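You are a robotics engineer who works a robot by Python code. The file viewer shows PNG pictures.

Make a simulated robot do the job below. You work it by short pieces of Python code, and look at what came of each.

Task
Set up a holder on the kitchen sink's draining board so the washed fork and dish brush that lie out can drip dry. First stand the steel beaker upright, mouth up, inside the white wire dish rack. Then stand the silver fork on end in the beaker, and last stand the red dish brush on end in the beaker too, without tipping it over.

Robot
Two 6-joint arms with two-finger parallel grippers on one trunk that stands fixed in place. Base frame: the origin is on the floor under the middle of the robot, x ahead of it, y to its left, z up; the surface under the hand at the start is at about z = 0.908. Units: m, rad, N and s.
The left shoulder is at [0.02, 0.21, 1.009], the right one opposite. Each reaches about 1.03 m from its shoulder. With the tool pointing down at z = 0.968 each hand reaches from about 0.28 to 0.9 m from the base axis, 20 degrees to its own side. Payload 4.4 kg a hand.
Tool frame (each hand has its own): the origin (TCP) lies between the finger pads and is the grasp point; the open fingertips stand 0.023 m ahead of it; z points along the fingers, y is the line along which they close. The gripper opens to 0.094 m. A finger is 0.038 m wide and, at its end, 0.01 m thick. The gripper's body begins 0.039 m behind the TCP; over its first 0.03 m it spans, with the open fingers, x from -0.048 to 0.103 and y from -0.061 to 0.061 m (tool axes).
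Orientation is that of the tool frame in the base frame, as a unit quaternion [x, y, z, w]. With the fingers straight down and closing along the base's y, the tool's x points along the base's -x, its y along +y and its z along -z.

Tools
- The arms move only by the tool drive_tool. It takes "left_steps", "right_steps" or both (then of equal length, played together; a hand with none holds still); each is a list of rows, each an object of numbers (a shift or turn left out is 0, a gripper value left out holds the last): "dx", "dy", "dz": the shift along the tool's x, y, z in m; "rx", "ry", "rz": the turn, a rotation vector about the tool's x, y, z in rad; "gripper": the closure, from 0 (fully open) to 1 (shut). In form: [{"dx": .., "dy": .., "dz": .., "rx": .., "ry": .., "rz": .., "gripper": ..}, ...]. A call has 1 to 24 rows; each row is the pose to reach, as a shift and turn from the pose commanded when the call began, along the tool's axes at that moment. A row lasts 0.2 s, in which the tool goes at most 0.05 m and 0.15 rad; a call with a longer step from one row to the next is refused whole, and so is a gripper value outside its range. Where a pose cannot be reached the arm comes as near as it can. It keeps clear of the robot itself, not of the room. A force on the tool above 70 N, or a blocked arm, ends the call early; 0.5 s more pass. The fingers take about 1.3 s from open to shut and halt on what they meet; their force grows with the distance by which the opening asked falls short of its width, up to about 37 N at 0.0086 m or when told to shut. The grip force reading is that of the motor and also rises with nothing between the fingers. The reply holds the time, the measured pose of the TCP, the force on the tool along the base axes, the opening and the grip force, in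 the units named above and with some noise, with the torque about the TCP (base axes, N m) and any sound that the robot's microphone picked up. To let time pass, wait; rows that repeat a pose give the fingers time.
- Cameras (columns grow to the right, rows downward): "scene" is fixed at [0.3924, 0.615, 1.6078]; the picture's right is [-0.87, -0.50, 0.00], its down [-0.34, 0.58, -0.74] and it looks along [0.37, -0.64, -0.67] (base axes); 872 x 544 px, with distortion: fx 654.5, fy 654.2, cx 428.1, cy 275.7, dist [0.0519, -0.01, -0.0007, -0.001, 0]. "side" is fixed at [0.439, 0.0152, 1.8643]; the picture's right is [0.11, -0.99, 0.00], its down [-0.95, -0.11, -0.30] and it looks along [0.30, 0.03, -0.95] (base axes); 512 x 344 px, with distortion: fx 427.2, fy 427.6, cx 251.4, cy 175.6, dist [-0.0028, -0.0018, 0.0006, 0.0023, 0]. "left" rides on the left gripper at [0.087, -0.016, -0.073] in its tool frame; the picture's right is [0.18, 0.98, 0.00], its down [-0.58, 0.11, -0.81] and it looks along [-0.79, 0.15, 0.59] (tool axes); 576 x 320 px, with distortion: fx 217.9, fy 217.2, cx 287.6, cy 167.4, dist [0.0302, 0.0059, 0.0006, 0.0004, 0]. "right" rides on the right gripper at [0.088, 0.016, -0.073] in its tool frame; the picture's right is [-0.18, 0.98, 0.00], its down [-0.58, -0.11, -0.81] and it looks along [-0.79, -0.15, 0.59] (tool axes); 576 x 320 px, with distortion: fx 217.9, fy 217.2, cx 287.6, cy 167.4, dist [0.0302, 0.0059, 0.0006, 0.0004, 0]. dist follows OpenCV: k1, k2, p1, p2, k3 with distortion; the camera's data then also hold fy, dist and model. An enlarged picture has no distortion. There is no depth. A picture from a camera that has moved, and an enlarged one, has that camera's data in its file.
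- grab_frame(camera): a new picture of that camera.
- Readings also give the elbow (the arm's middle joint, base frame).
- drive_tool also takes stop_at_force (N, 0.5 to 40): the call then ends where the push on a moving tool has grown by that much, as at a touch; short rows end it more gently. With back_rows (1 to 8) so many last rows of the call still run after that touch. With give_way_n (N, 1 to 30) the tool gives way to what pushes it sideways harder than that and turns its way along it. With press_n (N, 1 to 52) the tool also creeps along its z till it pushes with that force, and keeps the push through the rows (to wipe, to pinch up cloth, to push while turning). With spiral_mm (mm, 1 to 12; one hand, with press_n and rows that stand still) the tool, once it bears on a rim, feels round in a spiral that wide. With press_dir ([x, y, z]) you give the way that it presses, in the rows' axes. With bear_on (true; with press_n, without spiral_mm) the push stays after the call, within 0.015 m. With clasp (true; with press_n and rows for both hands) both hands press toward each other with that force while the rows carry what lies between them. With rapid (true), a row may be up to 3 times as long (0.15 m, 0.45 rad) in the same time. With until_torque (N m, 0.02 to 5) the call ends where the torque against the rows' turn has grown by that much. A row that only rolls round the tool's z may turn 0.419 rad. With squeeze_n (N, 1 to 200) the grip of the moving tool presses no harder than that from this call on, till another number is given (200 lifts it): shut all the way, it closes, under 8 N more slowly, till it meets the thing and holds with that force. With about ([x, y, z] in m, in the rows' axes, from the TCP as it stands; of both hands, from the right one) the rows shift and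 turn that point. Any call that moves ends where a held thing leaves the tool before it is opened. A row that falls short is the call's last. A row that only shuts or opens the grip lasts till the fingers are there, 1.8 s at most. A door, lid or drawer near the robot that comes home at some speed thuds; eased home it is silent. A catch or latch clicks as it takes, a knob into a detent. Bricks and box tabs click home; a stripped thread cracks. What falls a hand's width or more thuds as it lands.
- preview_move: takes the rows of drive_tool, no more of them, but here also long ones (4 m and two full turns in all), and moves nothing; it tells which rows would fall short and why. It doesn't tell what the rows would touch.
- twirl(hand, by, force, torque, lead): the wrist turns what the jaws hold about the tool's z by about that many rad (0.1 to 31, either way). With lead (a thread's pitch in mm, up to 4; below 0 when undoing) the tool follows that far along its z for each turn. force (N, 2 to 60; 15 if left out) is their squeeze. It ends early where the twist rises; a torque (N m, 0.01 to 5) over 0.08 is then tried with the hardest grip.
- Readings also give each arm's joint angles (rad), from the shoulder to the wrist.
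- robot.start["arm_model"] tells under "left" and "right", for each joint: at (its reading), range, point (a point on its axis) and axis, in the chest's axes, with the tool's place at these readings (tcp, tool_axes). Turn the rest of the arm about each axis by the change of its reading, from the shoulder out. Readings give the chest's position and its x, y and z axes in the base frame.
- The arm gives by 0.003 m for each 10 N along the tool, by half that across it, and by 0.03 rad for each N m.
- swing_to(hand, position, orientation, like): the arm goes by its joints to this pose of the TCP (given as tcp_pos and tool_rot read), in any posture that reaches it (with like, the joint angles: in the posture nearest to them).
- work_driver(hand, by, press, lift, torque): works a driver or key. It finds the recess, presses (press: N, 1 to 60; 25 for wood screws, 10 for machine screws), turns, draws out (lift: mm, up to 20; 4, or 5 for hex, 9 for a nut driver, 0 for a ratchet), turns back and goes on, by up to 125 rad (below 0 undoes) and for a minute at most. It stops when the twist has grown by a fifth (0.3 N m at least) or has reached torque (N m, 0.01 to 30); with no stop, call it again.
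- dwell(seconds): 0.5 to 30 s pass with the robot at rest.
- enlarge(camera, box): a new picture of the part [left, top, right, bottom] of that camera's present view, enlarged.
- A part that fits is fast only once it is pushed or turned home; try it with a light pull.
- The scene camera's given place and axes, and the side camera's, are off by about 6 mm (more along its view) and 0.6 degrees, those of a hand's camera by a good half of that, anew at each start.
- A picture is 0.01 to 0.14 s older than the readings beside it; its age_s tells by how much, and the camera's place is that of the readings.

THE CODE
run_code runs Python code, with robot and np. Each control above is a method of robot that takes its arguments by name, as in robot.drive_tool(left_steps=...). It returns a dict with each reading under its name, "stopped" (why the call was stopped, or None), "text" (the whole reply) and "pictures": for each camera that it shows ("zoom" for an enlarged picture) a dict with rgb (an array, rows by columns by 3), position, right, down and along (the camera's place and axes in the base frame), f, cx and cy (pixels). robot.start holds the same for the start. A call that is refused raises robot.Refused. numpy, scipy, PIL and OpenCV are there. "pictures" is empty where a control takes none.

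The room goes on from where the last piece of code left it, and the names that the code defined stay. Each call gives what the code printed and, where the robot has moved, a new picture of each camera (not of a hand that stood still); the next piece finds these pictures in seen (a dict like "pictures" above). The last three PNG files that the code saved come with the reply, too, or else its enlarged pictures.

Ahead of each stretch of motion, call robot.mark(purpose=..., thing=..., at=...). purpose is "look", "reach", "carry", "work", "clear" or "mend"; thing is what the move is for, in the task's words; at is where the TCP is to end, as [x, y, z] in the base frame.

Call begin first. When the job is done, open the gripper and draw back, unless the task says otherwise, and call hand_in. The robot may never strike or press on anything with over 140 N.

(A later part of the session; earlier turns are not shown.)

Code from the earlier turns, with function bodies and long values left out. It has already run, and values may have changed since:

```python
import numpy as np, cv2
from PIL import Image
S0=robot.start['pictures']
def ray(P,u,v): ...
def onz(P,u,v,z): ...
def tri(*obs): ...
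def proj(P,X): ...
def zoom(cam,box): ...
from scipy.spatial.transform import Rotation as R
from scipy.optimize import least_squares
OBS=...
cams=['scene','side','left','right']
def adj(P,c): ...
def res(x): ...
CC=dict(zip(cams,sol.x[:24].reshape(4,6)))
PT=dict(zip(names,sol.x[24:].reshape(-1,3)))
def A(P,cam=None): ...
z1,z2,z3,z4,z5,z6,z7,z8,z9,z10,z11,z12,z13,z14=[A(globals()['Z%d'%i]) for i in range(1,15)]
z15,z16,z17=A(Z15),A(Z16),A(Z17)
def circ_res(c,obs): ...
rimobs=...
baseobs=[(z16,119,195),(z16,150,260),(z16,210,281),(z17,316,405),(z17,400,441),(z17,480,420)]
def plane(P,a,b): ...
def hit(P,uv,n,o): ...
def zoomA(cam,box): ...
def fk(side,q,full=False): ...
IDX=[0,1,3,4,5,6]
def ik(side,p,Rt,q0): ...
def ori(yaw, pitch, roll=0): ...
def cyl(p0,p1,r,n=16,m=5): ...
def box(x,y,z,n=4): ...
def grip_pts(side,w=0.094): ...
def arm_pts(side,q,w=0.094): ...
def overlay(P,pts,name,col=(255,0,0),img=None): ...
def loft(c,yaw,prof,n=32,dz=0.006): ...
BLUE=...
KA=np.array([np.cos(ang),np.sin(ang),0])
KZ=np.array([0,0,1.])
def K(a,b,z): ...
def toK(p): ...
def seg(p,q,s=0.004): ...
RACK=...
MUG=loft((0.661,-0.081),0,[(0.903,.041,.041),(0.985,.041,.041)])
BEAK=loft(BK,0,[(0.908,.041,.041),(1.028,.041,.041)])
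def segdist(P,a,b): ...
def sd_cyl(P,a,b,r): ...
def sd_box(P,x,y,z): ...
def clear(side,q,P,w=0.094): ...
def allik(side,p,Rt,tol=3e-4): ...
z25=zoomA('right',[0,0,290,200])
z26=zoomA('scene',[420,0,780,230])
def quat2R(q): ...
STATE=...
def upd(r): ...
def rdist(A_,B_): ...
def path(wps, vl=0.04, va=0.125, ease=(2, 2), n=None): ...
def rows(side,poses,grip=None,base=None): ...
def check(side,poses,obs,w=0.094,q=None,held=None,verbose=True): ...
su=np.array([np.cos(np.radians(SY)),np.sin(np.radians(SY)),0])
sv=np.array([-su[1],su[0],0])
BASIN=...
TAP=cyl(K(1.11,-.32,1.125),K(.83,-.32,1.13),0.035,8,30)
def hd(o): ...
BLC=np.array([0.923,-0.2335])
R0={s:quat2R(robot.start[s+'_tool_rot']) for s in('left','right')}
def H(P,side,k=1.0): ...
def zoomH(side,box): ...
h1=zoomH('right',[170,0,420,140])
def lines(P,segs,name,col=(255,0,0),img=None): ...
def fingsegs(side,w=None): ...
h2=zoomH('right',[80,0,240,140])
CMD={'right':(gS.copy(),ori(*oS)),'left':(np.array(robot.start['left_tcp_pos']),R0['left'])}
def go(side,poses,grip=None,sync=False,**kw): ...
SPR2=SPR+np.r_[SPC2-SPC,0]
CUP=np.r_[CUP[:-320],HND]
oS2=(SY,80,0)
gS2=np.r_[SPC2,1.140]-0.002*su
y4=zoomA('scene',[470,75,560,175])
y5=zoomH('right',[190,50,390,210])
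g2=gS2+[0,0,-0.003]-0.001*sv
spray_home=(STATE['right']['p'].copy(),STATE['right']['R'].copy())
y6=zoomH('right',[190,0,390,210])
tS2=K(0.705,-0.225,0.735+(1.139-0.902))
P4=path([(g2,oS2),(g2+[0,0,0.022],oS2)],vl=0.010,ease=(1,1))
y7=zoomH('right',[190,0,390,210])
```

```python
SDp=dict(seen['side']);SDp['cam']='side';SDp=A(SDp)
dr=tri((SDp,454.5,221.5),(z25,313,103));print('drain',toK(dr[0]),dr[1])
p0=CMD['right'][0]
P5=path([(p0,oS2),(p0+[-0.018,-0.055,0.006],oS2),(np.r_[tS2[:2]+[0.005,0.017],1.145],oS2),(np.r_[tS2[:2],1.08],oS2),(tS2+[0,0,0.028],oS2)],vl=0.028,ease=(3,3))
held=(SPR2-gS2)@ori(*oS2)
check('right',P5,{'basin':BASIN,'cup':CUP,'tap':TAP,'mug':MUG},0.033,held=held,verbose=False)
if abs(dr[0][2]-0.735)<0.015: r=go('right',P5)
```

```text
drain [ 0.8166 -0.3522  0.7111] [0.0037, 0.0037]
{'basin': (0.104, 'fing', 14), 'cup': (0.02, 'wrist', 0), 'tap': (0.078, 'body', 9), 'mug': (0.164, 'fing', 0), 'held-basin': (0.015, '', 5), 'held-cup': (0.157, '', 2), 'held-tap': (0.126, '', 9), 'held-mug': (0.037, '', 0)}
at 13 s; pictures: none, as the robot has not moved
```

```python
P5=path([(p0,oS2),(p0+[-0.018,-0.055,0.006],oS2),(np.r_[tS2[:2]+[0.005,0.017],1.145],oS2),(np.r_[tS2[:2],1.08],oS2),(tS2+[0,0,0.015],oS2)],vl=0.028,ease=(3,3))
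r=go('right',P5)
if not r['stopped']:
    p=CMD['right'][0]
    r=go('right',[(p+[0,0,-0.004*i],ori(*oS2)) for i in range(1,14)],stop_at_force=4)
```

```text
stopped None | t 16.1 pos [ 0.6469 -0.3594  0.9887] err [0.0003 0.0005 0.0017] rot err [0.0049 0.0011 0.0027] F [-0.5 -1.1 -8.4] T [0.01, -0.02, 0.02] w 0.0329 gf 36.8 q [ 0.07   0.552  1.662 -0.281  0.815 -0.749]
stopped stopped in row 6 (right hand): the force on the tool changed by as much as was asked; the commanded pose now lies on the row's line, as far along as the tool got | t 17.7 pos [ 0.6489 -0.3582  0.9713] err [0.0023 0.0017 0.0363] rot err [0.0049 0.0011 0.0027] F [-0.2  0.5 -5.2] T [-0.03, 0.0, 0.01] w 0.0329 gf 37.0 q [ 0.079  0.571  1.676 -0.29   0.782 -0.745]
  > stopped in row 6 (right hand): the force on the tool changed by as much as was asked; the commanded pose now lies on the row's line, as far along as the tool got
at 18 s; pictures: scene, right, side
```

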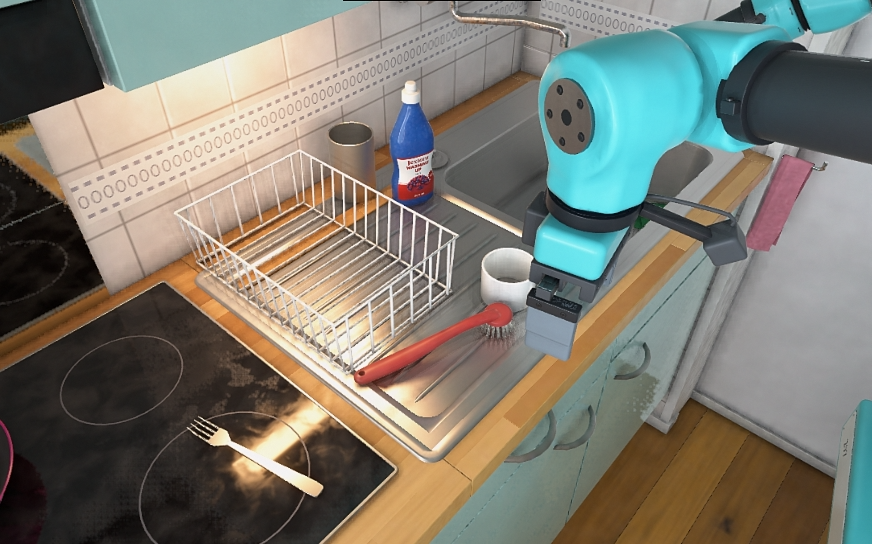

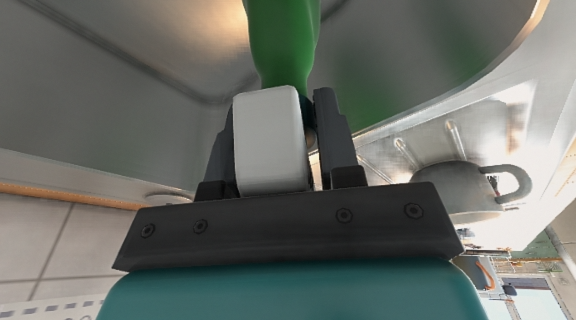

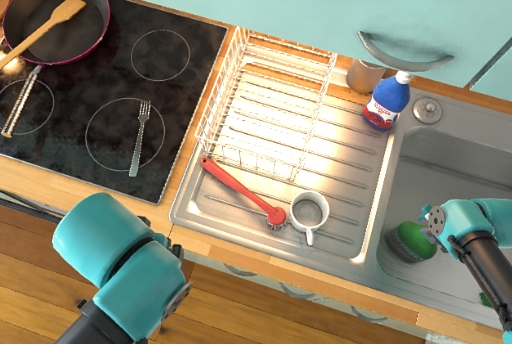

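```python
p,Rc=CMD['right']
r=go('right',[(p+[0,0,-0.002],Rc)]*2)
spray_tmp=(STATE['right']['p'].copy(),STATE['right']['R'].copy())
if STATE['right']['f'][2]>-3:
    robot.mark(purpose='clear',thing='spray bottle',at=[float(x) for x in p+[0,0,0.1]])
    r=go('right',[CMD['right']]*3,[0.6,0.5,0.35])
```

```text
stopped None | t 18.2 pos [ 0.6472 -0.36    0.9712] err [-0.0017 -0.0018  0.0019] rot err [ 0.0008 -0.0018 -0.0001] F [ 1.1  0.3 -3.8] T [0.05, -0.1, 0.02] w 0.0329 gf 36.8 q [ 0.08   0.567  1.679 -0.288  0.778 -0.747]
at 18 s; pictures: scene, side
```

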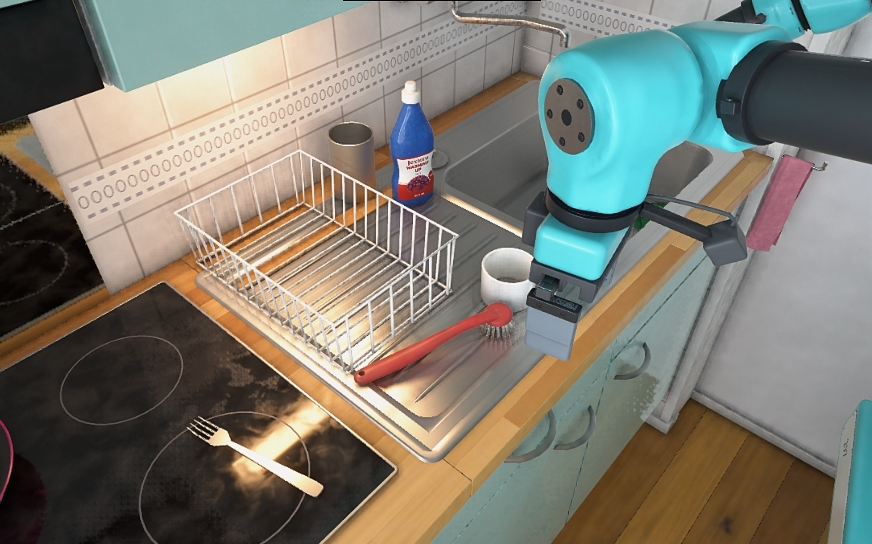

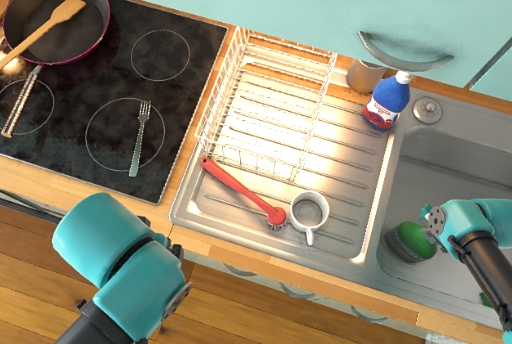

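```python
robot.mark(purpose='clear',thing='spray bottle',at=[0.64,-0.38,1.08])
r=go('right',[CMD['right']]*3,[0.6,0.5,0.3])
import json
J=json.load(open('pics/054_right.json'));print(J)
Image.open('pics/054_right.png').crop((0,180,200,320)).resize((1000,700),Image.LANCZOS).save('o1.png')
```

```text
stopped None | t 20.4 pos [ 0.6476 -0.3599  0.9709] err [-0.0013 -0.0017  0.0016] rot err [-0.0002 -0.0045 -0.0003] F [ 0.2 -0.7  0.4] T [0.0, -0.01, 0.02] w 0.0658 gf 0.0 q [ 0.08   0.569  1.677 -0.29   0.778 -0.745]
{'position': [0.5614, -0.4287, 1.1339], 'right': [-0.6206, 0.7786, 0.0933], 'down': [0.174, 0.0208, 0.9845], 'along': [0.7646, 0.6272, -0.1484], 'f': 217.9, 'cx': 287.6, 'cy': 167.4, 'fy': 217.2, 'dist': [0.0302, 0.0059, 0.0006, 0.0004, 0], 'model': 'radial', 'age_s': 0.124}
at 20 s; pictures: scene, right, side, o1.png
```

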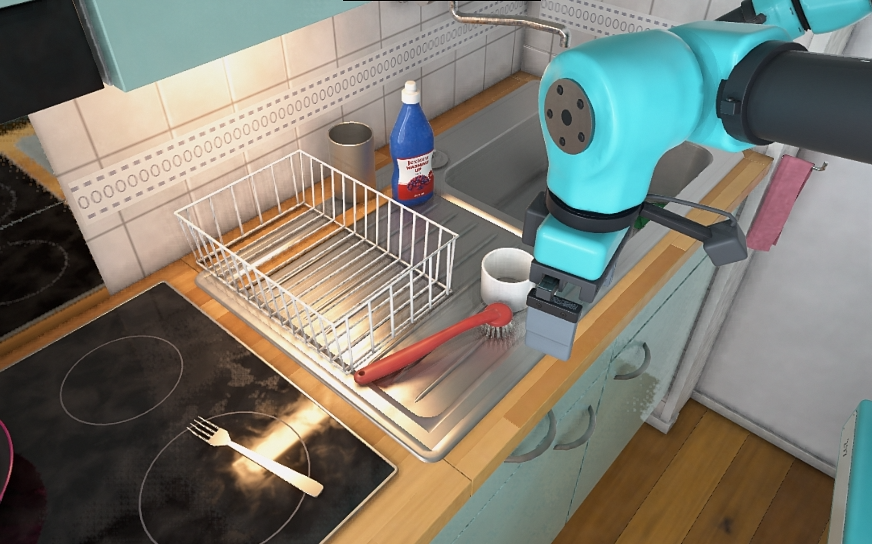

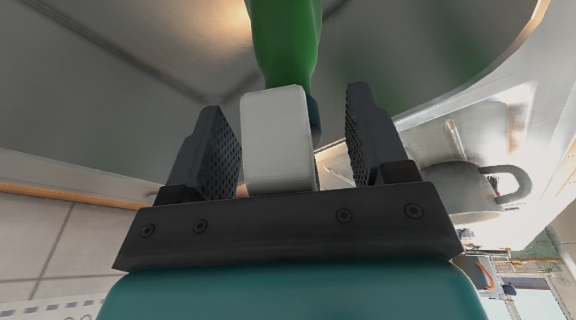

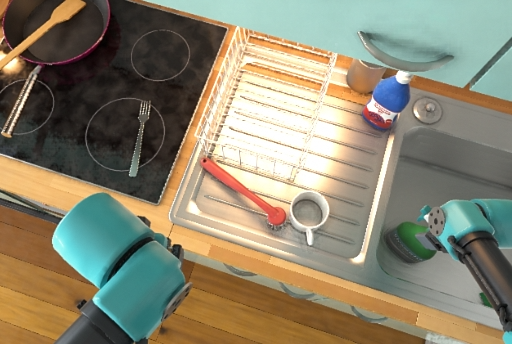

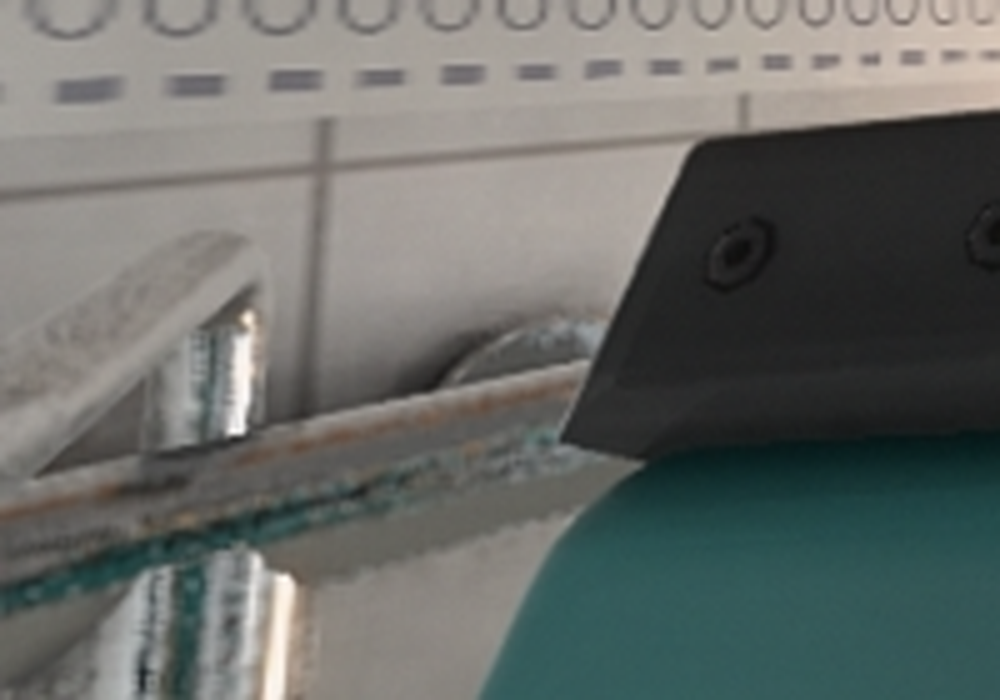

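```python
Pj={k:(np.array(v) if isinstance(v,list) else v) for k,v in J.items()}
te=tri((Pj,42,233),(z26,95,40));print('tap elbow',toK(te[0]),te[1])
tt=onz(z26,353,75,te[0][2]+0.0);print('tap tip',toK(tt), toK(onz(z26,353,75,te[0][2]-0.02)))
TAP=np.r_[cyl(te[0],tt-0.02*KA,0.03,8,30),cyl(K(1.06,-0.45,1.2),K(1.06,-0.17,1.2),0.045,8,20)]
SPT=SPR2+(spray_tmp[0]-spray_home[0])
wR=np.array([0.69,-0.37,1.10]);oW=(-10,64,-180)
pr=STATE['right']['p']
PRa=path([(pr,oS2),(pr+[0,0,0.05]-0.006*su,oS2),(pr+[0.0,-0.003,0.10],(42,78,-25)),(wR,oW)],vl=0.03,va=0.135)
print(len(PRa))
qsR=check('right',PRa,{'spray':SPT,'tap':TAP,'cup':CUP},0.07)
oL=(-19,17,0);gL=np.r_[BLC,1.103]-0.002*hd(oL);preL=gL-0.065*ori(*oL)[:,2]
PLa=path([(STATE['left']['p'],(0,90,0)),(np.array([0.68,-0.02,1.19]),(-8,52,0)),(np.array([0.80,-0.17,1.145]),(-14,27,0)),(preL,oL)],vl=0.035,va=0.1,n=len(PRa))
qsL=check('left',PLa+path([(preL,oL),(gL,oL)],vl=0.02),{'rack':RACK,'cup':CUP,'mug':MUG,'blue':BLUE,'beak':BEAK},0.06)
```

```text
tap elbow [ 1.0554 -0.2824  1.1412] [0.0027, 0.0027]
tap tip [ 0.861  -0.3507  1.1412] [ 0.8866 -0.3949  1.1212]
21
0 [ 0.646 -0.361  0.98 ] [ 0.08  0.56  1.67 -0.29  0.8  -0.74] err 0.0000 dq 0.02
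1 [ 0.645 -0.363  1.   ] [ 0.07  0.54  1.66 -0.28  0.84 -0.75] err 0.0000 dq 0.04
2 [ 0.644 -0.364  1.029] [ 0.05  0.51  1.63 -0.27  0.9  -0.76] err 0.0000 dq 0.06
3 [ 0.645 -0.364  1.053] [ 0.04  0.48  1.6  -0.26  0.93 -0.89] err 0.0000 dq 0.13
4 [ 0.647 -0.363  1.067] [ 0.03  0.47  1.58 -0.25  0.95 -1.02] err 0.0000 dq 0.13
5 [ 0.648 -0.363  1.073] [ 0.03  0.47  1.58 -0.25  0.94 -1.15] err 0.0000 dq 0.13
6 [ 0.65  -0.363  1.077] [ 0.03  0.46  1.58 -0.25  0.93 -1.28] err 0.0000 dq 0.13
7 [ 0.653 -0.363  1.081] [ 0.03  0.46  1.58 -0.25  0.91 -1.41] err 0.0000 dq 0.13
8 [ 0.655 -0.363  1.084] [ 0.02  0.45  1.58 -0.25  0.9  -1.54] err 0.0000 dq 0.13
9 [ 0.657 -0.363  1.087] [ 0.02  0.45  1.58 -0.26  0.88 -1.66] err 0.0000 dq 0.12
10 [ 0.66  -0.363  1.09 ] [ 0.02  0.44  1.59 -0.28  0.86 -1.78] err 0.0000 dq 0.12
11 [ 0.663 -0.364  1.092] [ 0.02  0.44  1.6  -0.29  0.83 -1.89] err 0.0000 dq 0.11
12 [ 0.666 -0.364  1.094] [ 0.01  0.44  1.6  -0.32  0.81 -2.  ] err 0.0000 dq 0.11
13 [ 0.669 -0.365  1.096] [ 0.01  0.43  1.61 -0.34  0.78 -2.1 ] err 0.0000 dq 0.10
14 [ 0.672 -0.365  1.097] [ 0.01  0.43  1.62 -0.38  0.75 -2.2 ] err 0.0000 dq 0.10
15 [ 0.675 -0.366  1.098] [ 0.01  0.43  1.64 -0.42  0.73 -2.29] err 0.0000 dq 0.09
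16 [ 0.679 -0.367  1.099] [ 0.    0.43  1.65 -0.48  0.7  -2.37] err 0.0000 dq 0.08
17 [ 0.682 -0.368  1.1  ] [ 0.    0.43  1.66 -0.54  0.68 -2.45] err 0.0000 dq 0.07
18 [ 0.686 -0.369  1.1  ] [-0.    0.43  1.68 -0.61  0.66 -2.51] err 0.0000 dq 0.07
19 [ 0.689 -0.37   1.1  ] [-0.    0.43  1.69 -0.66  0.65 -2.55] err 0.0000 dq 0.05
20 [ 0.69 -0.37  1.1 ] [-0.    0.43  1.69 -0.68  0.65 -2.57] err 0.0000 dq 0.03
{'spray': (0.009, 'body', 0), 'tap': (0.051, 'cam', 13), 'cup': (0.085, 'wrist', 20)}
0 [0.502 0.182 1.218] [-0.45  0.21  1.8  -0.34  1.29  0.56] err 0.0000 dq 0.02
1 [0.516 0.167 1.217] [-0.47  0.23  1.79 -0.36  1.24  0.58] err 0.0000 dq 0.05
2 [0.535 0.146 1.215] [-0.49  0.26  1.78 -0.4   1.17  0.61] err 0.0000 dq 0.07
3 [0.555 0.124 1.213] [-0.51  0.3   1.76 -0.45  1.1   0.64] err 0.0000 dq 0.07
4 [0.574 0.102 1.21 ] [-0.53  0.33  1.75 -0.5   1.03  0.68] err 0.0000 dq 0.07
5 [0.594 0.081 1.207] [-0.55  0.37  1.74 -0.56  0.96  0.72] err 0.0000 dq 0.07
6 [0.613 0.059 1.204] [-0.56  0.41  1.73 -0.62  0.89  0.77] err 0.0000 dq 0.07
7 [0.632 0.037 1.2  ] [-0.57  0.44  1.72 -0.7   0.82  0.83] err 0.0000 dq 0.07
8 [0.651 0.015 1.196] [-0.57  0.49  1.71 -0.78  0.75  0.89] err 0.0000 dq 0.09
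9 [ 0.67  -0.008  1.192] [-0.58  0.53  1.69 -0.88  0.69  0.97] err 0.0000 dq 0.10
10 [ 0.688 -0.03   1.188] [-0.58  0.57  1.67 -0.99  0.63  1.06] err 0.0000 dq 0.11
11 [ 0.706 -0.053  1.183] [-0.58  0.62  1.65 -1.12  0.58  1.17] err 0.0000 dq 0.13
12 [ 0.722 -0.076  1.177] [-0.57  0.67  1.63 -1.26  0.54  1.29] err 0.0000 dq 0.14
13 [ 0.739 -0.099  1.17 ] [-0.57  0.72  1.59 -1.42  0.5   1.42] err 0.0000 dq 0.15
14 [ 0.756 -0.122  1.163] [-0.56  0.77  1.55 -1.57  0.48  1.54] err 0.0000 dq 0.16
15 [ 0.774 -0.144  1.155] [-0.55  0.83  1.49 -1.73  0.46  1.67] err 0.0000 dq 0.16
16 [ 0.794 -0.164  1.147] [-0.53  0.89  1.42 -1.88  0.44  1.78] err 0.0000 dq 0.15
17 [ 0.815 -0.182  1.139] [-0.52  0.96  1.33 -2.03  0.42  1.89] err 0.0000 dq 0.15
18 [ 0.838 -0.198  1.131] [-0.49  1.03  1.23 -2.17  0.38  1.99] err 0.0000 dq 0.14
19 [ 0.854 -0.208  1.125] [-0.48  1.08  1.14 -2.27  0.35  2.05] err 0.0000 dq 0.10
20 [ 0.862 -0.213  1.122] [-0.47  1.11  1.1  -2.32  0.33  2.09] err 0.0000 dq 0.05
21 [ 0.867 -0.214  1.12 ] [-0.47  1.12  1.07 -2.29  0.32  2.06] err 0.0000 dq 0.03
22 [ 0.877 -0.218  1.117] [-0.47  1.16  1.01 -2.24  0.31  2.  ] err 0.0000 dq 0.06
23 [ 0.892 -0.223  1.113] [-0.47  1.21  0.92 -2.13  0.29  1.89] err 0.0000 dq 0.11
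24 [ 0.906 -0.228  1.108] [-0.48  1.27  0.81 -1.96  0.27  1.72] err 0.0000 dq 0.17
25 [ 0.916 -0.231  1.105] [-0.49  1.33  0.71 -1.78  0.27  1.54] err 0.0000 dq 0.18
26 [ 0.921 -0.233  1.103] [-0.5   1.36  0.64 -1.65  0.27  1.41] err 0.0000 dq 0.13
{'rack': (0.076, 'block', 23), 'cup': (0.117, 'wrist', 16), 'mug': (0.085, 'block', 20), 'blue': (0.013, 'fing', 25), 'beak': (0.061, 'fing', 26)}
at 20 s; pictures: none, as the robot has not moved
```

```python
def report(r,side,poses):
    s=STATE[side]
    print(side,'pos',s['p'],'err',s['p']-poses[-1][0],'rot err',R.from_matrix(s['R']@poses[-1][1].T).as_rotvec(),'F',s['f'],'T',r[side+'_ft_torque'],'w',s['w'],'gf',r[side+'_grasp_force'],'q',s['q'][IDX])
def go2(PL,PR,gl=None,gr=None,preview=False,**kw):
    n=max(len(PL),len(PR));PL=PL+[PL[-1]]*(n-len(PL));PR=PR+[PR[-1]]*(n-len(PR))
    a=dict(left_steps=rows('left',PL,gl,CMD['left']),right_steps=rows('right',PR,gr,CMD['right']))
    if preview:
        t=robot.preview_move(**a)['text'];print(t);return t
    r=robot.drive_tool(**a,**kw);upd(r);print('stopped',r['stopped'],'t',r['time_s'])
    for side,P in(('left',PL),('right',PR)):
        s=STATE[side];CMD[side]=(P[-1][0].copy(),P[-1][1].copy()) if not r['stopped'] else (s['p'].copy(),s['R'].copy());report(r,side,P)
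    for l in r['text'].split('\n'):
        if not l.startswith(('left_','right_','chest','time_s','right joints','left joints')):print('  >',l)
    return r
wR=np.array([0.675,-0.365,1.10])
pr=CMD['right'][0]
PRa=path([(pr,oS2),(pr+[0,0,0.05]-0.006*su,oS2),(pr+[-0.008,-0.003,0.10],(42,78,-25)),(wR,oW)],vl=0.03,va=0.135)
PLa=path([(CMD['left'][0],(0,90,0)),(np.array([0.68,-0.02,1.19]),(-8,52,0)),(np.array([0.80,-0.17,1.145]),(-14,27,0)),(preL,oL)],vl=0.035,va=0.1,n=len(PRa))
t=go2(PLa,PRa,preview=True)
if 'every row is in reach' in t:
    robot.mark(purpose='reach',thing='washing-up bottle that stands before the steel beaker',at=[float(x) for x in gL])
    r=go2(PLa,PRa,0.35,[0.3]*4+[0.0]*(len(PRa)-4))
```

```text
every row is in reach
stopped None t 25.1
left pos [ 0.8619 -0.2118  1.1217] err [-0.0004  0.0008 -0.0003] rot err [0.0001 0.0013 0.0039] F [-1.2 -0.1 -0.1] T [0.03, -0.01, 0.0] w 0.0609 gf 0.1 q [-0.471  1.105  1.101 -2.307  0.337  2.084]
right pos [ 0.6733 -0.3665  1.1008] err [-0.0017 -0.0015  0.0008] rot err [-0.0011 -0.0039 -0.0004] F [-0.7  0.1 -0.1] T [0.01, 0.02, -0.01] w 0.0938 gf 0.1 q [-0.009  0.398  1.758 -0.712  0.627 -2.531]
at 25 s; pictures: scene, right, left, side
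```

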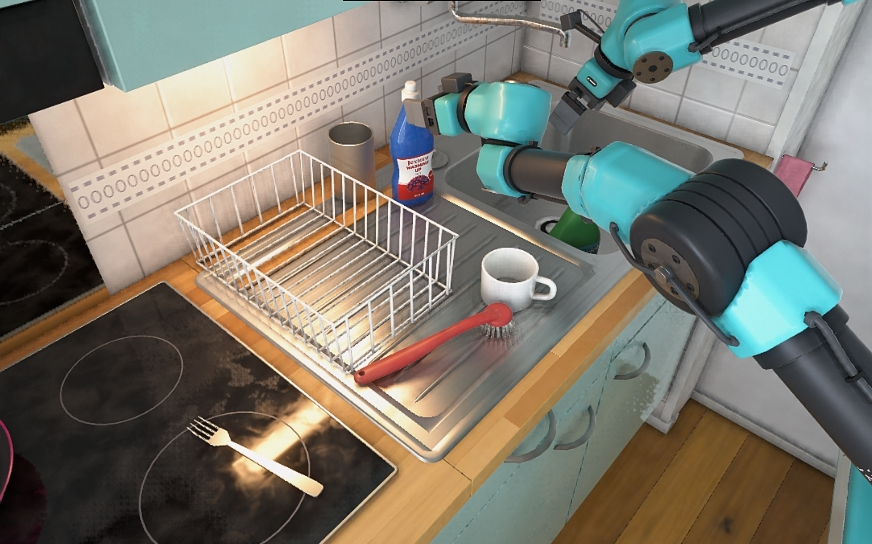

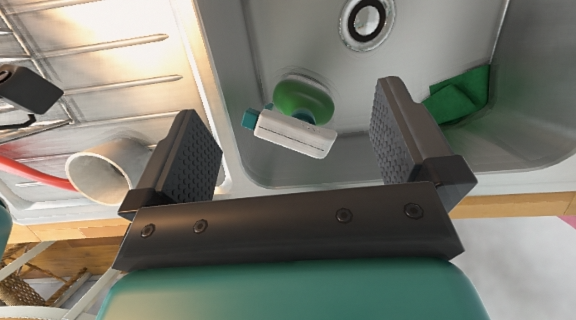

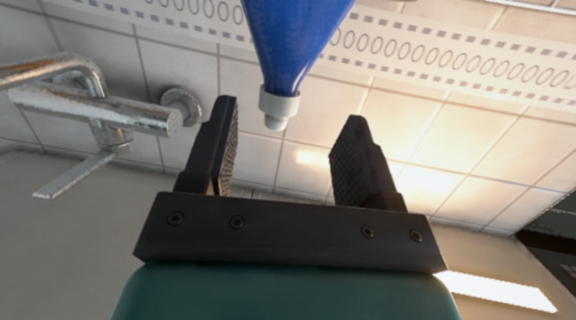

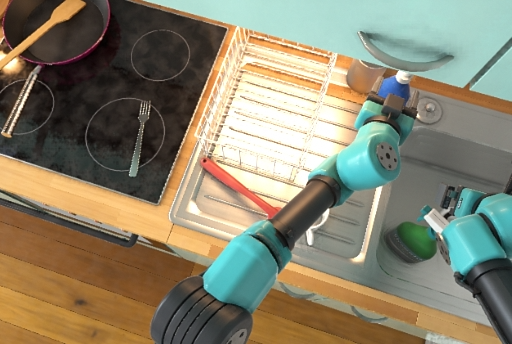

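```python
h3=zoomH('left',[190,50,390,170])
c=np.r_[BLC,0]
sg=fingsegs('left')+[(c+KZ*1.05,c+KZ*1.128)]
im=lines(h3,sg,None)
overlay(h3,np.r_[cyl(c+KZ*1.086,c+KZ*1.108,0.016,40,2)],'o1.png',img=im)
y8=zoomA('scene',[380,60,470,150])
im=lines(y8,sg,None);overlay(y8,np.r_[cyl(c+KZ*1.086,c+KZ*1.108,0.016,40,2)],'o2.png',img=im)
y9=zoomA('side',[360,55,430,125])
im=lines(y9,sg,None);overlay(y9,np.r_[cyl(c+KZ*1.086,c+KZ*1.108,0.016,40,2)],'o3.png',img=im);
```

```text
at 25 s; pictures: o1.png, o2.png, o3.png
```

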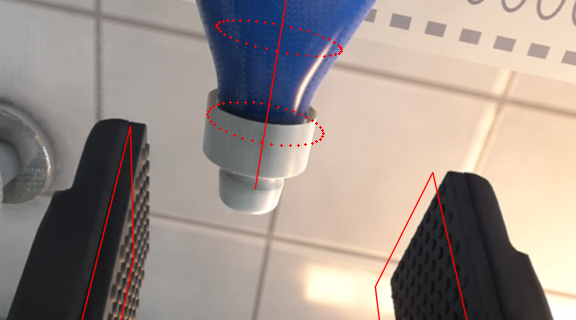

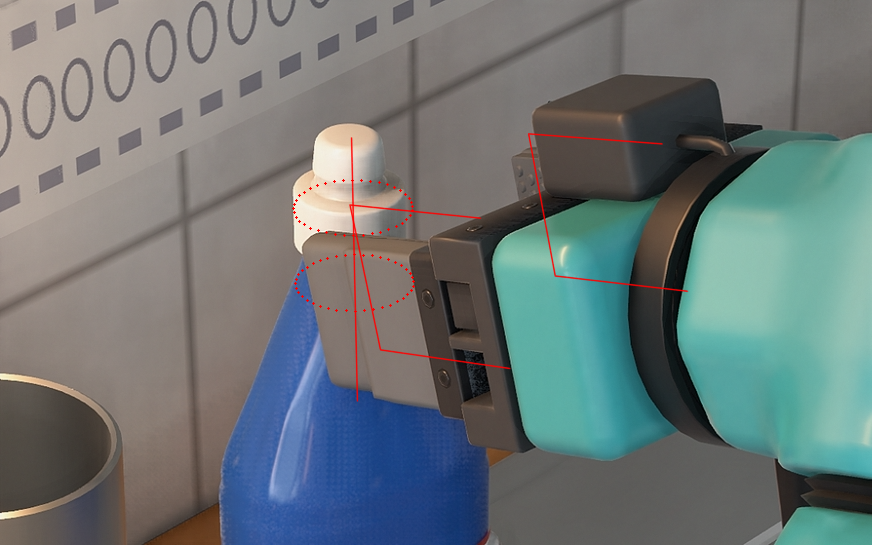

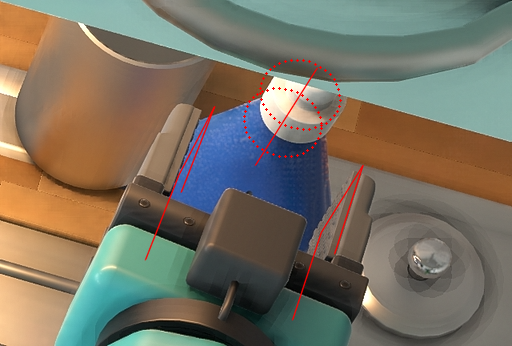

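```python
h4=zoomH('left',[130,80,450,280])
h5=zoomH('right',[110,60,480,280])
y10=zoomA('scene',[540,0,680,140])
```

```text
at 25 s; pictures: 082_zoom.png, 083_zoom.png, 084_zoom.png
```

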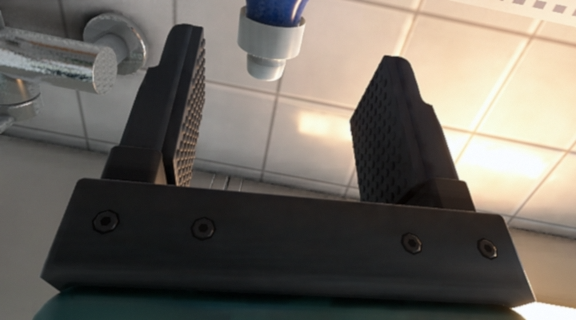

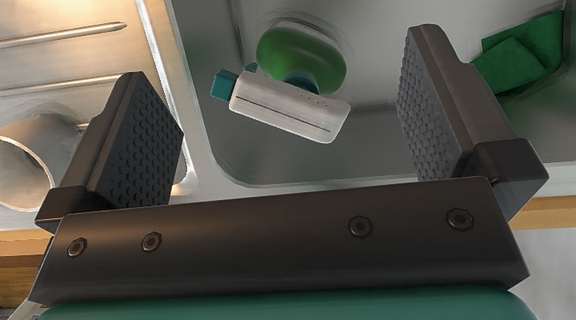

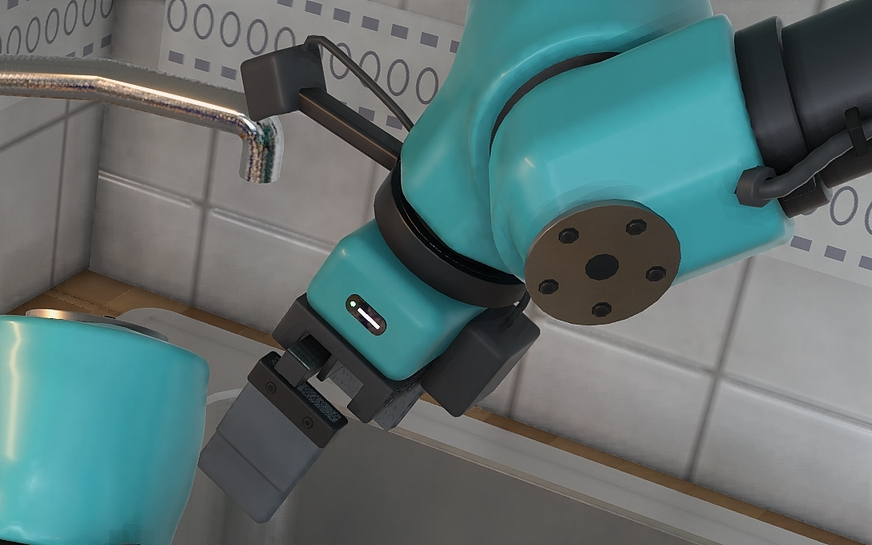

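```python
h6=zoomH('right',[0,0,260,220])
h7=zoomH('right',[230,0,500,170])
y11=zoomA('side',[370,150,512,300])
```

```text
at 25 s; pictures: 085_zoom.png, 086_zoom.png, 087_zoom.png
```

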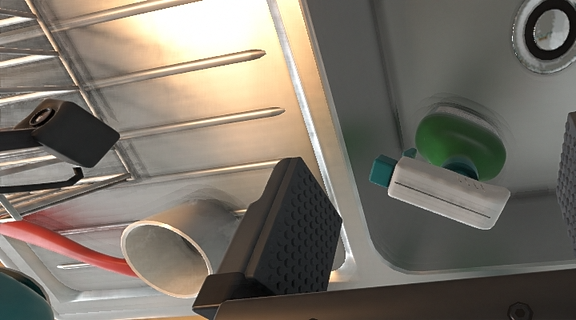

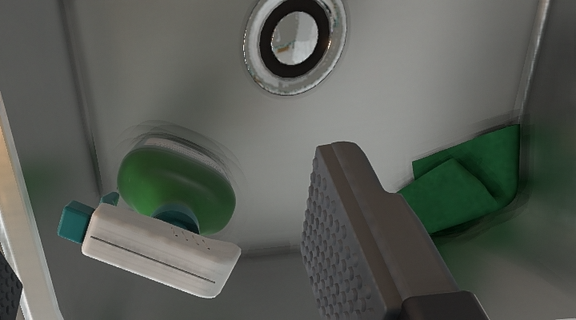

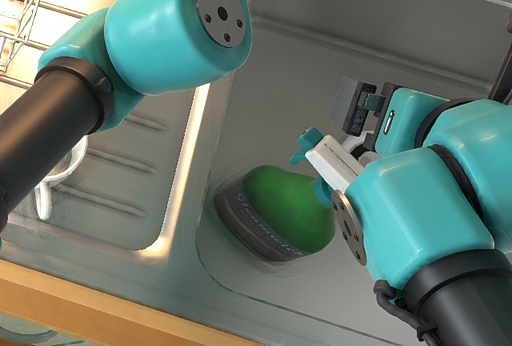

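```python
def ownadj(P,c):
    B=np.stack([P['right'],P['down'],P['along']],1);return adj(P,np.r_[B@c[:3],B@c[3:]])
for P,c in[(z1,'scene'),(z2,'side')]:assert P['cam']==c
ST={n:[(A(P),u,v) for P,u,v in o] for n,o in OBS.items() if n!='cap'}
ST['hole']+=[(h1,519,73),(y5,511,134),(y6,456,178),(y7,453,168)]
ST['forkend']+=[(y7,544,188)]
ST['NRt']+=[(h1,396,34)];ST['NLt']+=[(h1,517,190)]
ST['FRt']=[(z17,150,190),(h1,63,250),(h2,366,250)]
ST['rib2']=[(h6,265,53),(y11,168,128)];ST['rib3']=[(h6,283,111),(y11,158,168)]
ST['drain']=[(h7,294,39),(z25,313,103),(SDp,454.5,221.5)]
ST['captop']=[(y8,348,137),(z1,575,45),(h2,251,297),(z11,107,259)]
sn=list(ST);Xs=np.array([tri(*ST[n])[0] for n in sn])
TL0=(np.array(robot.start['left_tcp_pos']),R0['left'],0.0941);TL1=(STATE['left']['p'],STATE['left']['R'],STATE['left']['w']);TR1=(STATE['right']['p'],STATE['right']['R'],STATE['right']['w'])
TRy4=(np.array([0.7018,-0.1791,1.142]),R.from_rotvec([0.0047,0.0011,0.0045]).as_matrix()@ori(*oS2),0.0613)
def TO(g):
    xs,y1_,y2_,zs,xc,yc,zc,xf,yf=g;o=[]
    for P,T,uv in[(h4,TL1,[(105,222),(203,228),(412,243),(487,248)]),(h5,TR1,[(77,247),(151,242),(359,226),(459,219)])]:
        o+=[(P,T,(xs,y,zs),p,1.0) for y,p in zip((-y2_,-y1_,y1_,y2_),uv)]
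    o+=[(y4,TRy4,(-xs,y1_,zs),(464,143),2),(y4,TRy4,(-xs,y2_,zs),(495,175),2)]
    def F(P,T,sy,sc,tips):
        w=T[2]/2;r=[(P,T,(s*xc,sy*(w+yc),zc),p,2) for s,p in zip((-1,1),sc) if p]
        return r+[(P,T,(s*xf,sy*(w+yf),0.023),p,4) for s,p in zip((-1,1),tips)]
    o+=F(z6,TL0,1,[(720,211),(799,240)],[(672,335),(815,392)])
    o+=F(y10,TR1,-1,[(307,423),(270,387)],[(262,527),(197,463)])
    o+=F(y8,TL1,1,[(428,298),(444,378)],[(300,232),(334,388)])
    o+=F(y4,TRy4,1,[(548,247),None],[(437,437),(582,437)])
    return o
g0=np.array([0.022,0.025,0.044,-0.05,0.011,0.014,-0.033,0.019,0.010])
basef={c:S0[c]['f'] for c in cams}
def own(c):
    P=S0[c];B=np.stack([P['right'],P['down'],P['along']],1);return np.r_[B.T@CC[c][:3],B.T@CC[c][3:]]
def res2(x,show=False):
    C=dict(zip(cams,x[:24].reshape(4,6)));g=x[24:33];X=x[33:].reshape(-1,3);r=[]
    for i,n in enumerate(sn):
        for P,u,v in ST[n]:
            e=(proj(ownadj(P,C[P['cam']]),X[i])[0]-[u,v])/(0.35*P['f']/basef[P['cam']]+0.7);r+=list(e)
            if show and np.abs(e).max()>1.5:print(n,P['cam'],u,v,e)
    for P,T,l,uv,s in TO(g):
        sg=s+(0.0007*P['f']/np.linalg.norm(T[0]-P['position']) if P['cam'] in('scene','side') else 0)
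        e=(proj(ownadj(P,C[P['cam']]),T[0]+T[1]@np.array(l))[0]-uv)/sg;r+=list(e)
        if show:print(P['cam'],uv,np.round(e,1))
    for i,c in enumerate(cams):
        k=1 if i<2 else 0.55;t=C[c]+own(c)
        r+=list(t[:3]/(0.005*k))+list(t[3:]/(0.007*k))
    r+=list((g-g0)/np.array([.01]*7+[.0007,.001]))
    return np.array(r)
s2=least_squares(res2,np.r_[np.zeros(24),g0,Xs.ravel()],loss='soft_l1',x_scale=0.005,max_nfev=40)
res2(s2.x,True)
C2=dict(zip(cams,s2.x[:24].reshape(4,6)));print({c:C2[c]+own(c) for c in cams});print(s2.x[24:33])
PT2=dict(zip(sn,s2.x[33:].reshape(-1,3)))
for n in sn:print(n,PT2[n],PT2[n]-PT.get(n,PT2[n]))
```

```text
hole right 511 134 [-1.5414  1.1191]
hole right 456 178 [1.8185 0.9379]
hole right 453 168 [ 2.0446 -1.085 ]
NRt side 368 87 [1.6972 0.6056]
hobn side 158 203 [-0.1182  1.5952]
forkend right 544 188 [ 0.1863 -2.2837]
NRb left 203 136 [-0.4266 -1.9821]
rib2 side 168 128 [ -0.0467 -47.486 ]
rib3 side 158 168 [ -0.1651 -45.6933]
drain side 454.5 221.5 [0.2255 2.5191]
captop scene 348 137 [-0.0362  1.6924]
captop left 107 259 [-1.8814  0.8992]
left (105, 222) [ 0.3 -0.4]
left (203, 228) [-0.1  0.4]
left (412, 243) [-0.6 -0.1]
left (487, 248) [0.3 0.2]
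right (77, 247) [-0.4 -0.8]
right (151, 242) [ 0.1 -1. ]
right (359, 226) [0.5 0.6]
right (459, 219) [-0.1  0.7]
scene (464, 143) [ 0.3 -0.2]
scene (495, 175) [ 0.  -0.4]
scene (720, 211) [-0.  -0.1]
scene (799, 240) [-0.1  0.1]
scene (672, 335) [ 0.2 -0.2]
scene (815, 392) [-0.2 -0.2]
scene (307, 423) [ 1.1 -0.7]
scene (270, 387) [ 1.1 -0.3]
scene (262, 527) [ 0.6 -0.5]
scene (197, 463) [-0.  -0.7]
scene (428, 298) [-0.4 -0. ]
scene (444, 378) [-0.3  0. ]
scene (300, 232) [0.2 0.8]
scene (334, 388) [ 0.  -0.2]
scene (548, 247) [-0.   1.1]
scene (437, 437) [1.4 0.7]
scene (582, 437) [-0.   0.4]
{'scene': array([-0.0006, -0.0035,  0.0085,  0.0044, -0.0022,  0.0042]), 'side': array([-0.0007, -0.0006, -0.0008, -0.0009, -0.0009,  0.0015]), 'left': array([-0.0004,  0.0003, -0.0029, -0.0008, -0.0054,  0.0012]), 'right': array([ 0.0017,  0.0038,  0.0021, -0.0076, -0.0026, -0.0002])}
[ 0.0249  0.0209  0.0382 -0.0486  0.0101  0.0165 -0.0326  0.0196  0.01  ]
hole [0.7604 0.1633 0.9251] [-0.0003 -0.0042  0.0068]
NLt [0.7832 0.1778 1.0189] [-0.001  -0.0041  0.0062]
NRt [ 0.7347 -0.0552  1.0198] [ 0.0002 -0.0036  0.0044]
hobn [0.6469 0.2563 0.9136] [ 0.0015 -0.0045  0.0058]
hobf [1.1363 0.1553 0.9167] [-0.0061 -0.0051  0.0106]
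forkend [0.706  0.3262 0.9184] [ 0.0009 -0.005   0.0068]
rib [0.682  0.1556 0.9064] [ 0.0007 -0.0039  0.0064]
tr [0.9008 0.3204 0.9227] [-0.0014 -0.006   0.0077]
tl [0.8988 0.3396 0.9247] [-0.0013 -0.0062  0.0076]
NRb [ 0.7382 -0.0473  0.9143] [-0.0007 -0.0026  0.0071]
FRt [ 1.0765 -0.126   1.0219] [0. 0. 0.]
rib2 [ 0.7854 -0.2191  0.8764] [0. 0. 0.]
rib3 [ 0.7367 -0.2094  0.8792] [0. 0. 0.]
drain [ 0.7186 -0.4909  0.7491] [0. 0. 0.]
captop [ 0.9199 -0.2362  1.1326] [0. 0. 0.]
at 25 s; pictures: none, as the robot has not moved
```

```python
del ST['rib2'];ST['rib3']=[(h6,283,111),(y11,168,128)]
sn=list(ST);Xs=np.array([tri(*ST[n])[0] for n in sn])
s2=least_squares(res2,np.r_[s2.x[:33],Xs.ravel()],loss='soft_l1',x_scale=0.005,max_nfev=60)
print(np.abs(s2.fun).max())
C2=dict(zip(cams,s2.x[:24].reshape(4,6)));print({c:C2[c]+own(c) for c in cams})
PT2=dict(zip(sn,s2.x[33:].reshape(-1,3)))
for n in sn:print(n,PT2[n],PT2[n]-PT.get(n,PT2[n]))
def B(P):return ownadj(P,C2[P['cam']])
def Z(cam,box):return B(zoomA(cam,box) if cam in('scene','side') else zoomH(cam,box))
# collar: top and bottom outline
ob=[(y8,294,195,1),(y8,406,195,1),(y8,350,216,1),(y8,294,240,0),(y9,261,100,1),(y9,298,123,1),(y9,300,144,0),(y9,330,128,0),
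    (h3,207,97,0),(h3,316,112,0),(h3,260,124,0),(h3,203,148,1),(h3,310,165,1),(h3,255,175,1)]
def rc(c):
    out=[]
    for P,u,v,k in ob:
        o,d=ray(B(P),u,v);t=np.linspace(0,2*np.pi,720);X=np.c_[c[0]+c[4]*np.cos(t),c[1]+c[4]*np.sin(t),np.full(720,c[2+k])]-o
        out.append(np.linalg.norm(X-np.outer(X@d,d),axis=1).min())
    return out
f=least_squares(rc,[0.92,-0.236,1.1,1.116,0.016],diff_step=1e-4);print('collar',f.x,np.round(f.fun,4))
rim2=[(B(P),u,v) for P,u,v in rimobs]+[(B(h2),349,226),(B(h2),315,199),(B(h2),315,246),(B(y9),77,24),(B(y9),145,66),(B(y9),200,62)]
def rb(c,obs):
    out=[]
    for P,u,v in obs:
        o,d=ray(P,u,v);t=np.linspace(0,2*np.pi,1440);X=np.c_[c[0]+c[3]*np.cos(t),c[1]+c[3]*np.sin(t),np.full(1440,c[2])]-o
        out.append(np.linalg.norm(X-np.outer(X@d,d),axis=1).min())
    return out
f=least_squares(rb,[1.02,-0.195,1.032,0.04],args=(rim2,),diff_step=1e-4);print('rim',f.x,np.round(f.fun,4))
f2=least_squares(rb,[1.02,-0.195,0.912,0.04],args=([(B(P),u,v) for P,u,v in baseobs],),diff_step=1e-4);print('base',f2.x,np.round(f2.fun,4))
```

```text
21.857869513071755
{'scene': array([-0.0013, -0.0038,  0.008 ,  0.0038, -0.0012,  0.0033]), 'side': array([-0.0005, -0.0012, -0.0013, -0.0025, -0.0012,  0.0041]), 'left': array([-0.0004,  0.0002, -0.0034, -0.0002, -0.0052,  0.0015]), 'right': array([ 0.0018,  0.0037,  0.0016, -0.0064, -0.0035,  0.0003])}
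hole [0.76   0.1633 0.9246] [-0.0007 -0.0042  0.0063]
NLt [0.783  0.1777 1.0185] [-0.0012 -0.0041  0.0058]
NRt [ 0.7343 -0.0555  1.0194] [-0.0002 -0.0039  0.004 ]
hobn [0.6465 0.2564 0.9135] [ 0.001  -0.0044  0.0056]
hobf [1.1371 0.1547 0.9149] [-0.0053 -0.0057  0.0087]
forkend [0.7057 0.3263 0.918 ] [ 0.0006 -0.0049  0.0064]
rib [0.6815 0.1557 0.9062] [ 0.0002 -0.0039  0.0063]
tr [0.9007 0.3205 0.9221] [-0.0016 -0.006   0.0071]
tl [0.8987 0.3396 0.9241] [-0.0014 -0.0061  0.007 ]
NRb [ 0.7374 -0.0473  0.9143] [-0.0015 -0.0026  0.007 ]
FRt [ 1.0768 -0.1265  1.0209] [0. 0. 0.]
rib3 [ 0.7365 -0.2165  0.892 ] [0. 0. 0.]
drain [ 0.719  -0.4923  0.7456] [0. 0. 0.]
captop [ 0.9201 -0.2367  1.132 ] [0. 0. 0.]
collar [ 0.9187 -0.2359  1.1046  1.1189  0.0159] [0.0002 0.0012 0.0005 0.0001 0.0028 0.0004 0.     0.0002 0.0006 0.0019
 0.0012 0.     0.0009 0.0003]
rim [ 1.019  -0.1969  1.0333  0.0406] [0.0003 0.0011 0.0012 0.0002 0.001  0.0005 0.0027 0.0016 0.0015 0.0017
 0.0007 0.0003 0.0008 0.0007 0.0003 0.0029 0.0002 0.0029 0.0008 0.0002
 0.0006]
base [ 1.0197 -0.1967  0.9168  0.0404] [0.0008 0.0009 0.0002 0.0002 0.0005 0.0012]
at 25 s; pictures: none, as the robot has not moved
```

```python
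del ST['rib3']
sn=list(ST);Xs=np.array([tri(*ST[n])[0] for n in sn])
s2=least_squares(res2,np.r_[s2.x[:33],Xs.ravel()],loss='soft_l1',x_scale=0.005,max_nfev=60)
C2=dict(zip(cams,s2.x[:24].reshape(4,6)));PT2=dict(zip(sn,s2.x[33:].reshape(-1,3)))
f=least_squares(rc,[0.92,-0.236,1.1,1.116,0.016],diff_step=1e-4);print('collar',f.x)
SH=np.array([-0.001,-0.004,0.006])
RACK=RACK+SH;MUG=MUG+SH;CUP=CUP+[-0.003,-0.003,0.0]
BLC=f.x[:2];BLUE=BLUE+np.r_[BLC-[0.924,-0.234],0.007]
BK=np.array([1.019,-0.197]);BEAK=loft(BK,0,[(0.915,.0405,.0405),(1.033,.0405,.0405)],dz=0.0059)
gL=np.r_[BLC,1.119]-0.001*hd(oL)
P=path([(CMD['left'][0],oL),(gL,oL)],vl=0.018,ease=(1,2))
check('left',P,{'blue':BLUE,'beak':BEAK},0.05,verbose=False)
r=go('left',P,0.48)
h8=Z('left',[190,50,390,200])
```

```text
collar [ 0.9185 -0.2363  1.1039  1.1186  0.0162]
{'blue': (0.008, 'fing', 2), 'beak': (0.07, 'fing', 4)}
stopped None | t 26.5 pos [ 0.9163 -0.2357  1.1187] err [-0.0012  0.0003 -0.0003] rot err [0.0006 0.004  0.004 ] F [-0.2 -0.6 -0.1] T [0.03, 0.0, 0.01] w 0.049 gf 0.1 q [-0.522  1.347  0.634 -1.567  0.291  1.335]
at 26 s; pictures: scene, left, side, 089_zoom.png
```

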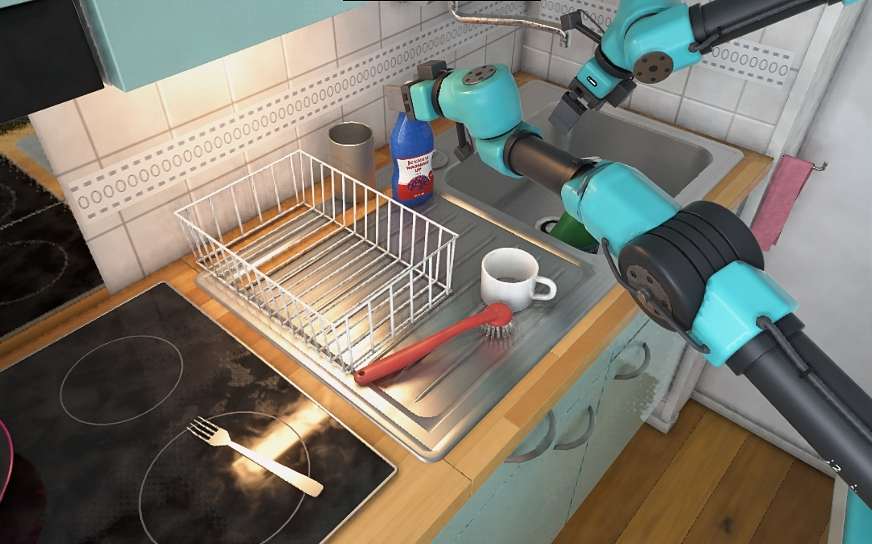

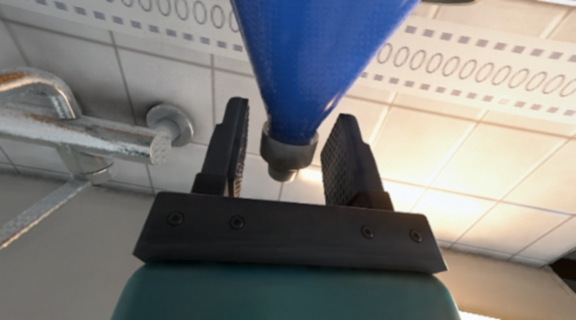

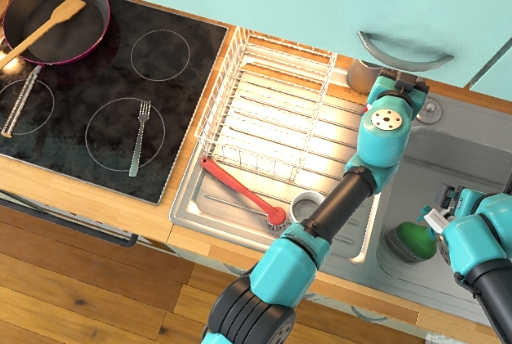

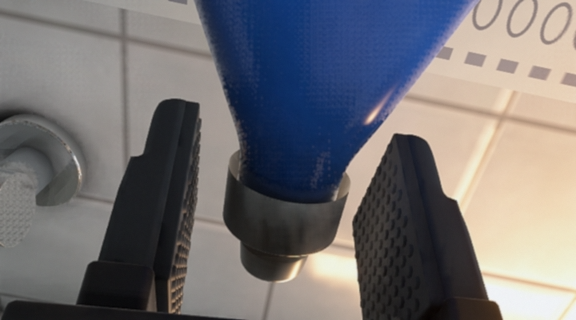

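```python
r=go('left',[CMD['left']],1.0)
blue_home=(STATE['left']['p'].copy(),STATE['left']['R'].copy());blue_cmd=CMD['left'][0].copy()
h9=Z('left',[190,50,390,200])
robot.mark(purpose='carry',thing='washing-up bottle, held out of the way',at=[0.68,0.25,1.25])
if 0.028<STATE['left']['w']<0.042 and abs(STATE['left']['f']).max()<5:
    r=go('left',path([(gL,oL),(gL+[-0.002,0,0.022],oL)],vl=0.010,ease=(1,1)))
    h10=Z('left',[190,50,390,200])
```

```text
stopped None | t 27.2 pos [ 0.9161 -0.2361  1.1189] err [-0.0014 -0.0001 -0.0001] rot err [-0.0003  0.0013  0.0012] F [ 0.2 -0.7  0.2] T [-0.01, 0.02, 0.04] w 0.0299 gf 37.0 q [-0.522  1.347  0.634 -1.571  0.291  1.337]
stopped None | t 28.4 pos [ 0.9146 -0.236   1.141 ] err [-0.0009  0.      0.    ] rot err [0.0003 0.0024 0.0042] F [ 0.  -0.6 -4.8] T [0.01, 0.02, 0.02] w 0.0299 gf 36.6 q [-0.548  1.354  0.56  -1.356  0.323  1.122]
at 28 s; pictures: scene, left, side, 092_zoom.png, 094_zoom.png
```

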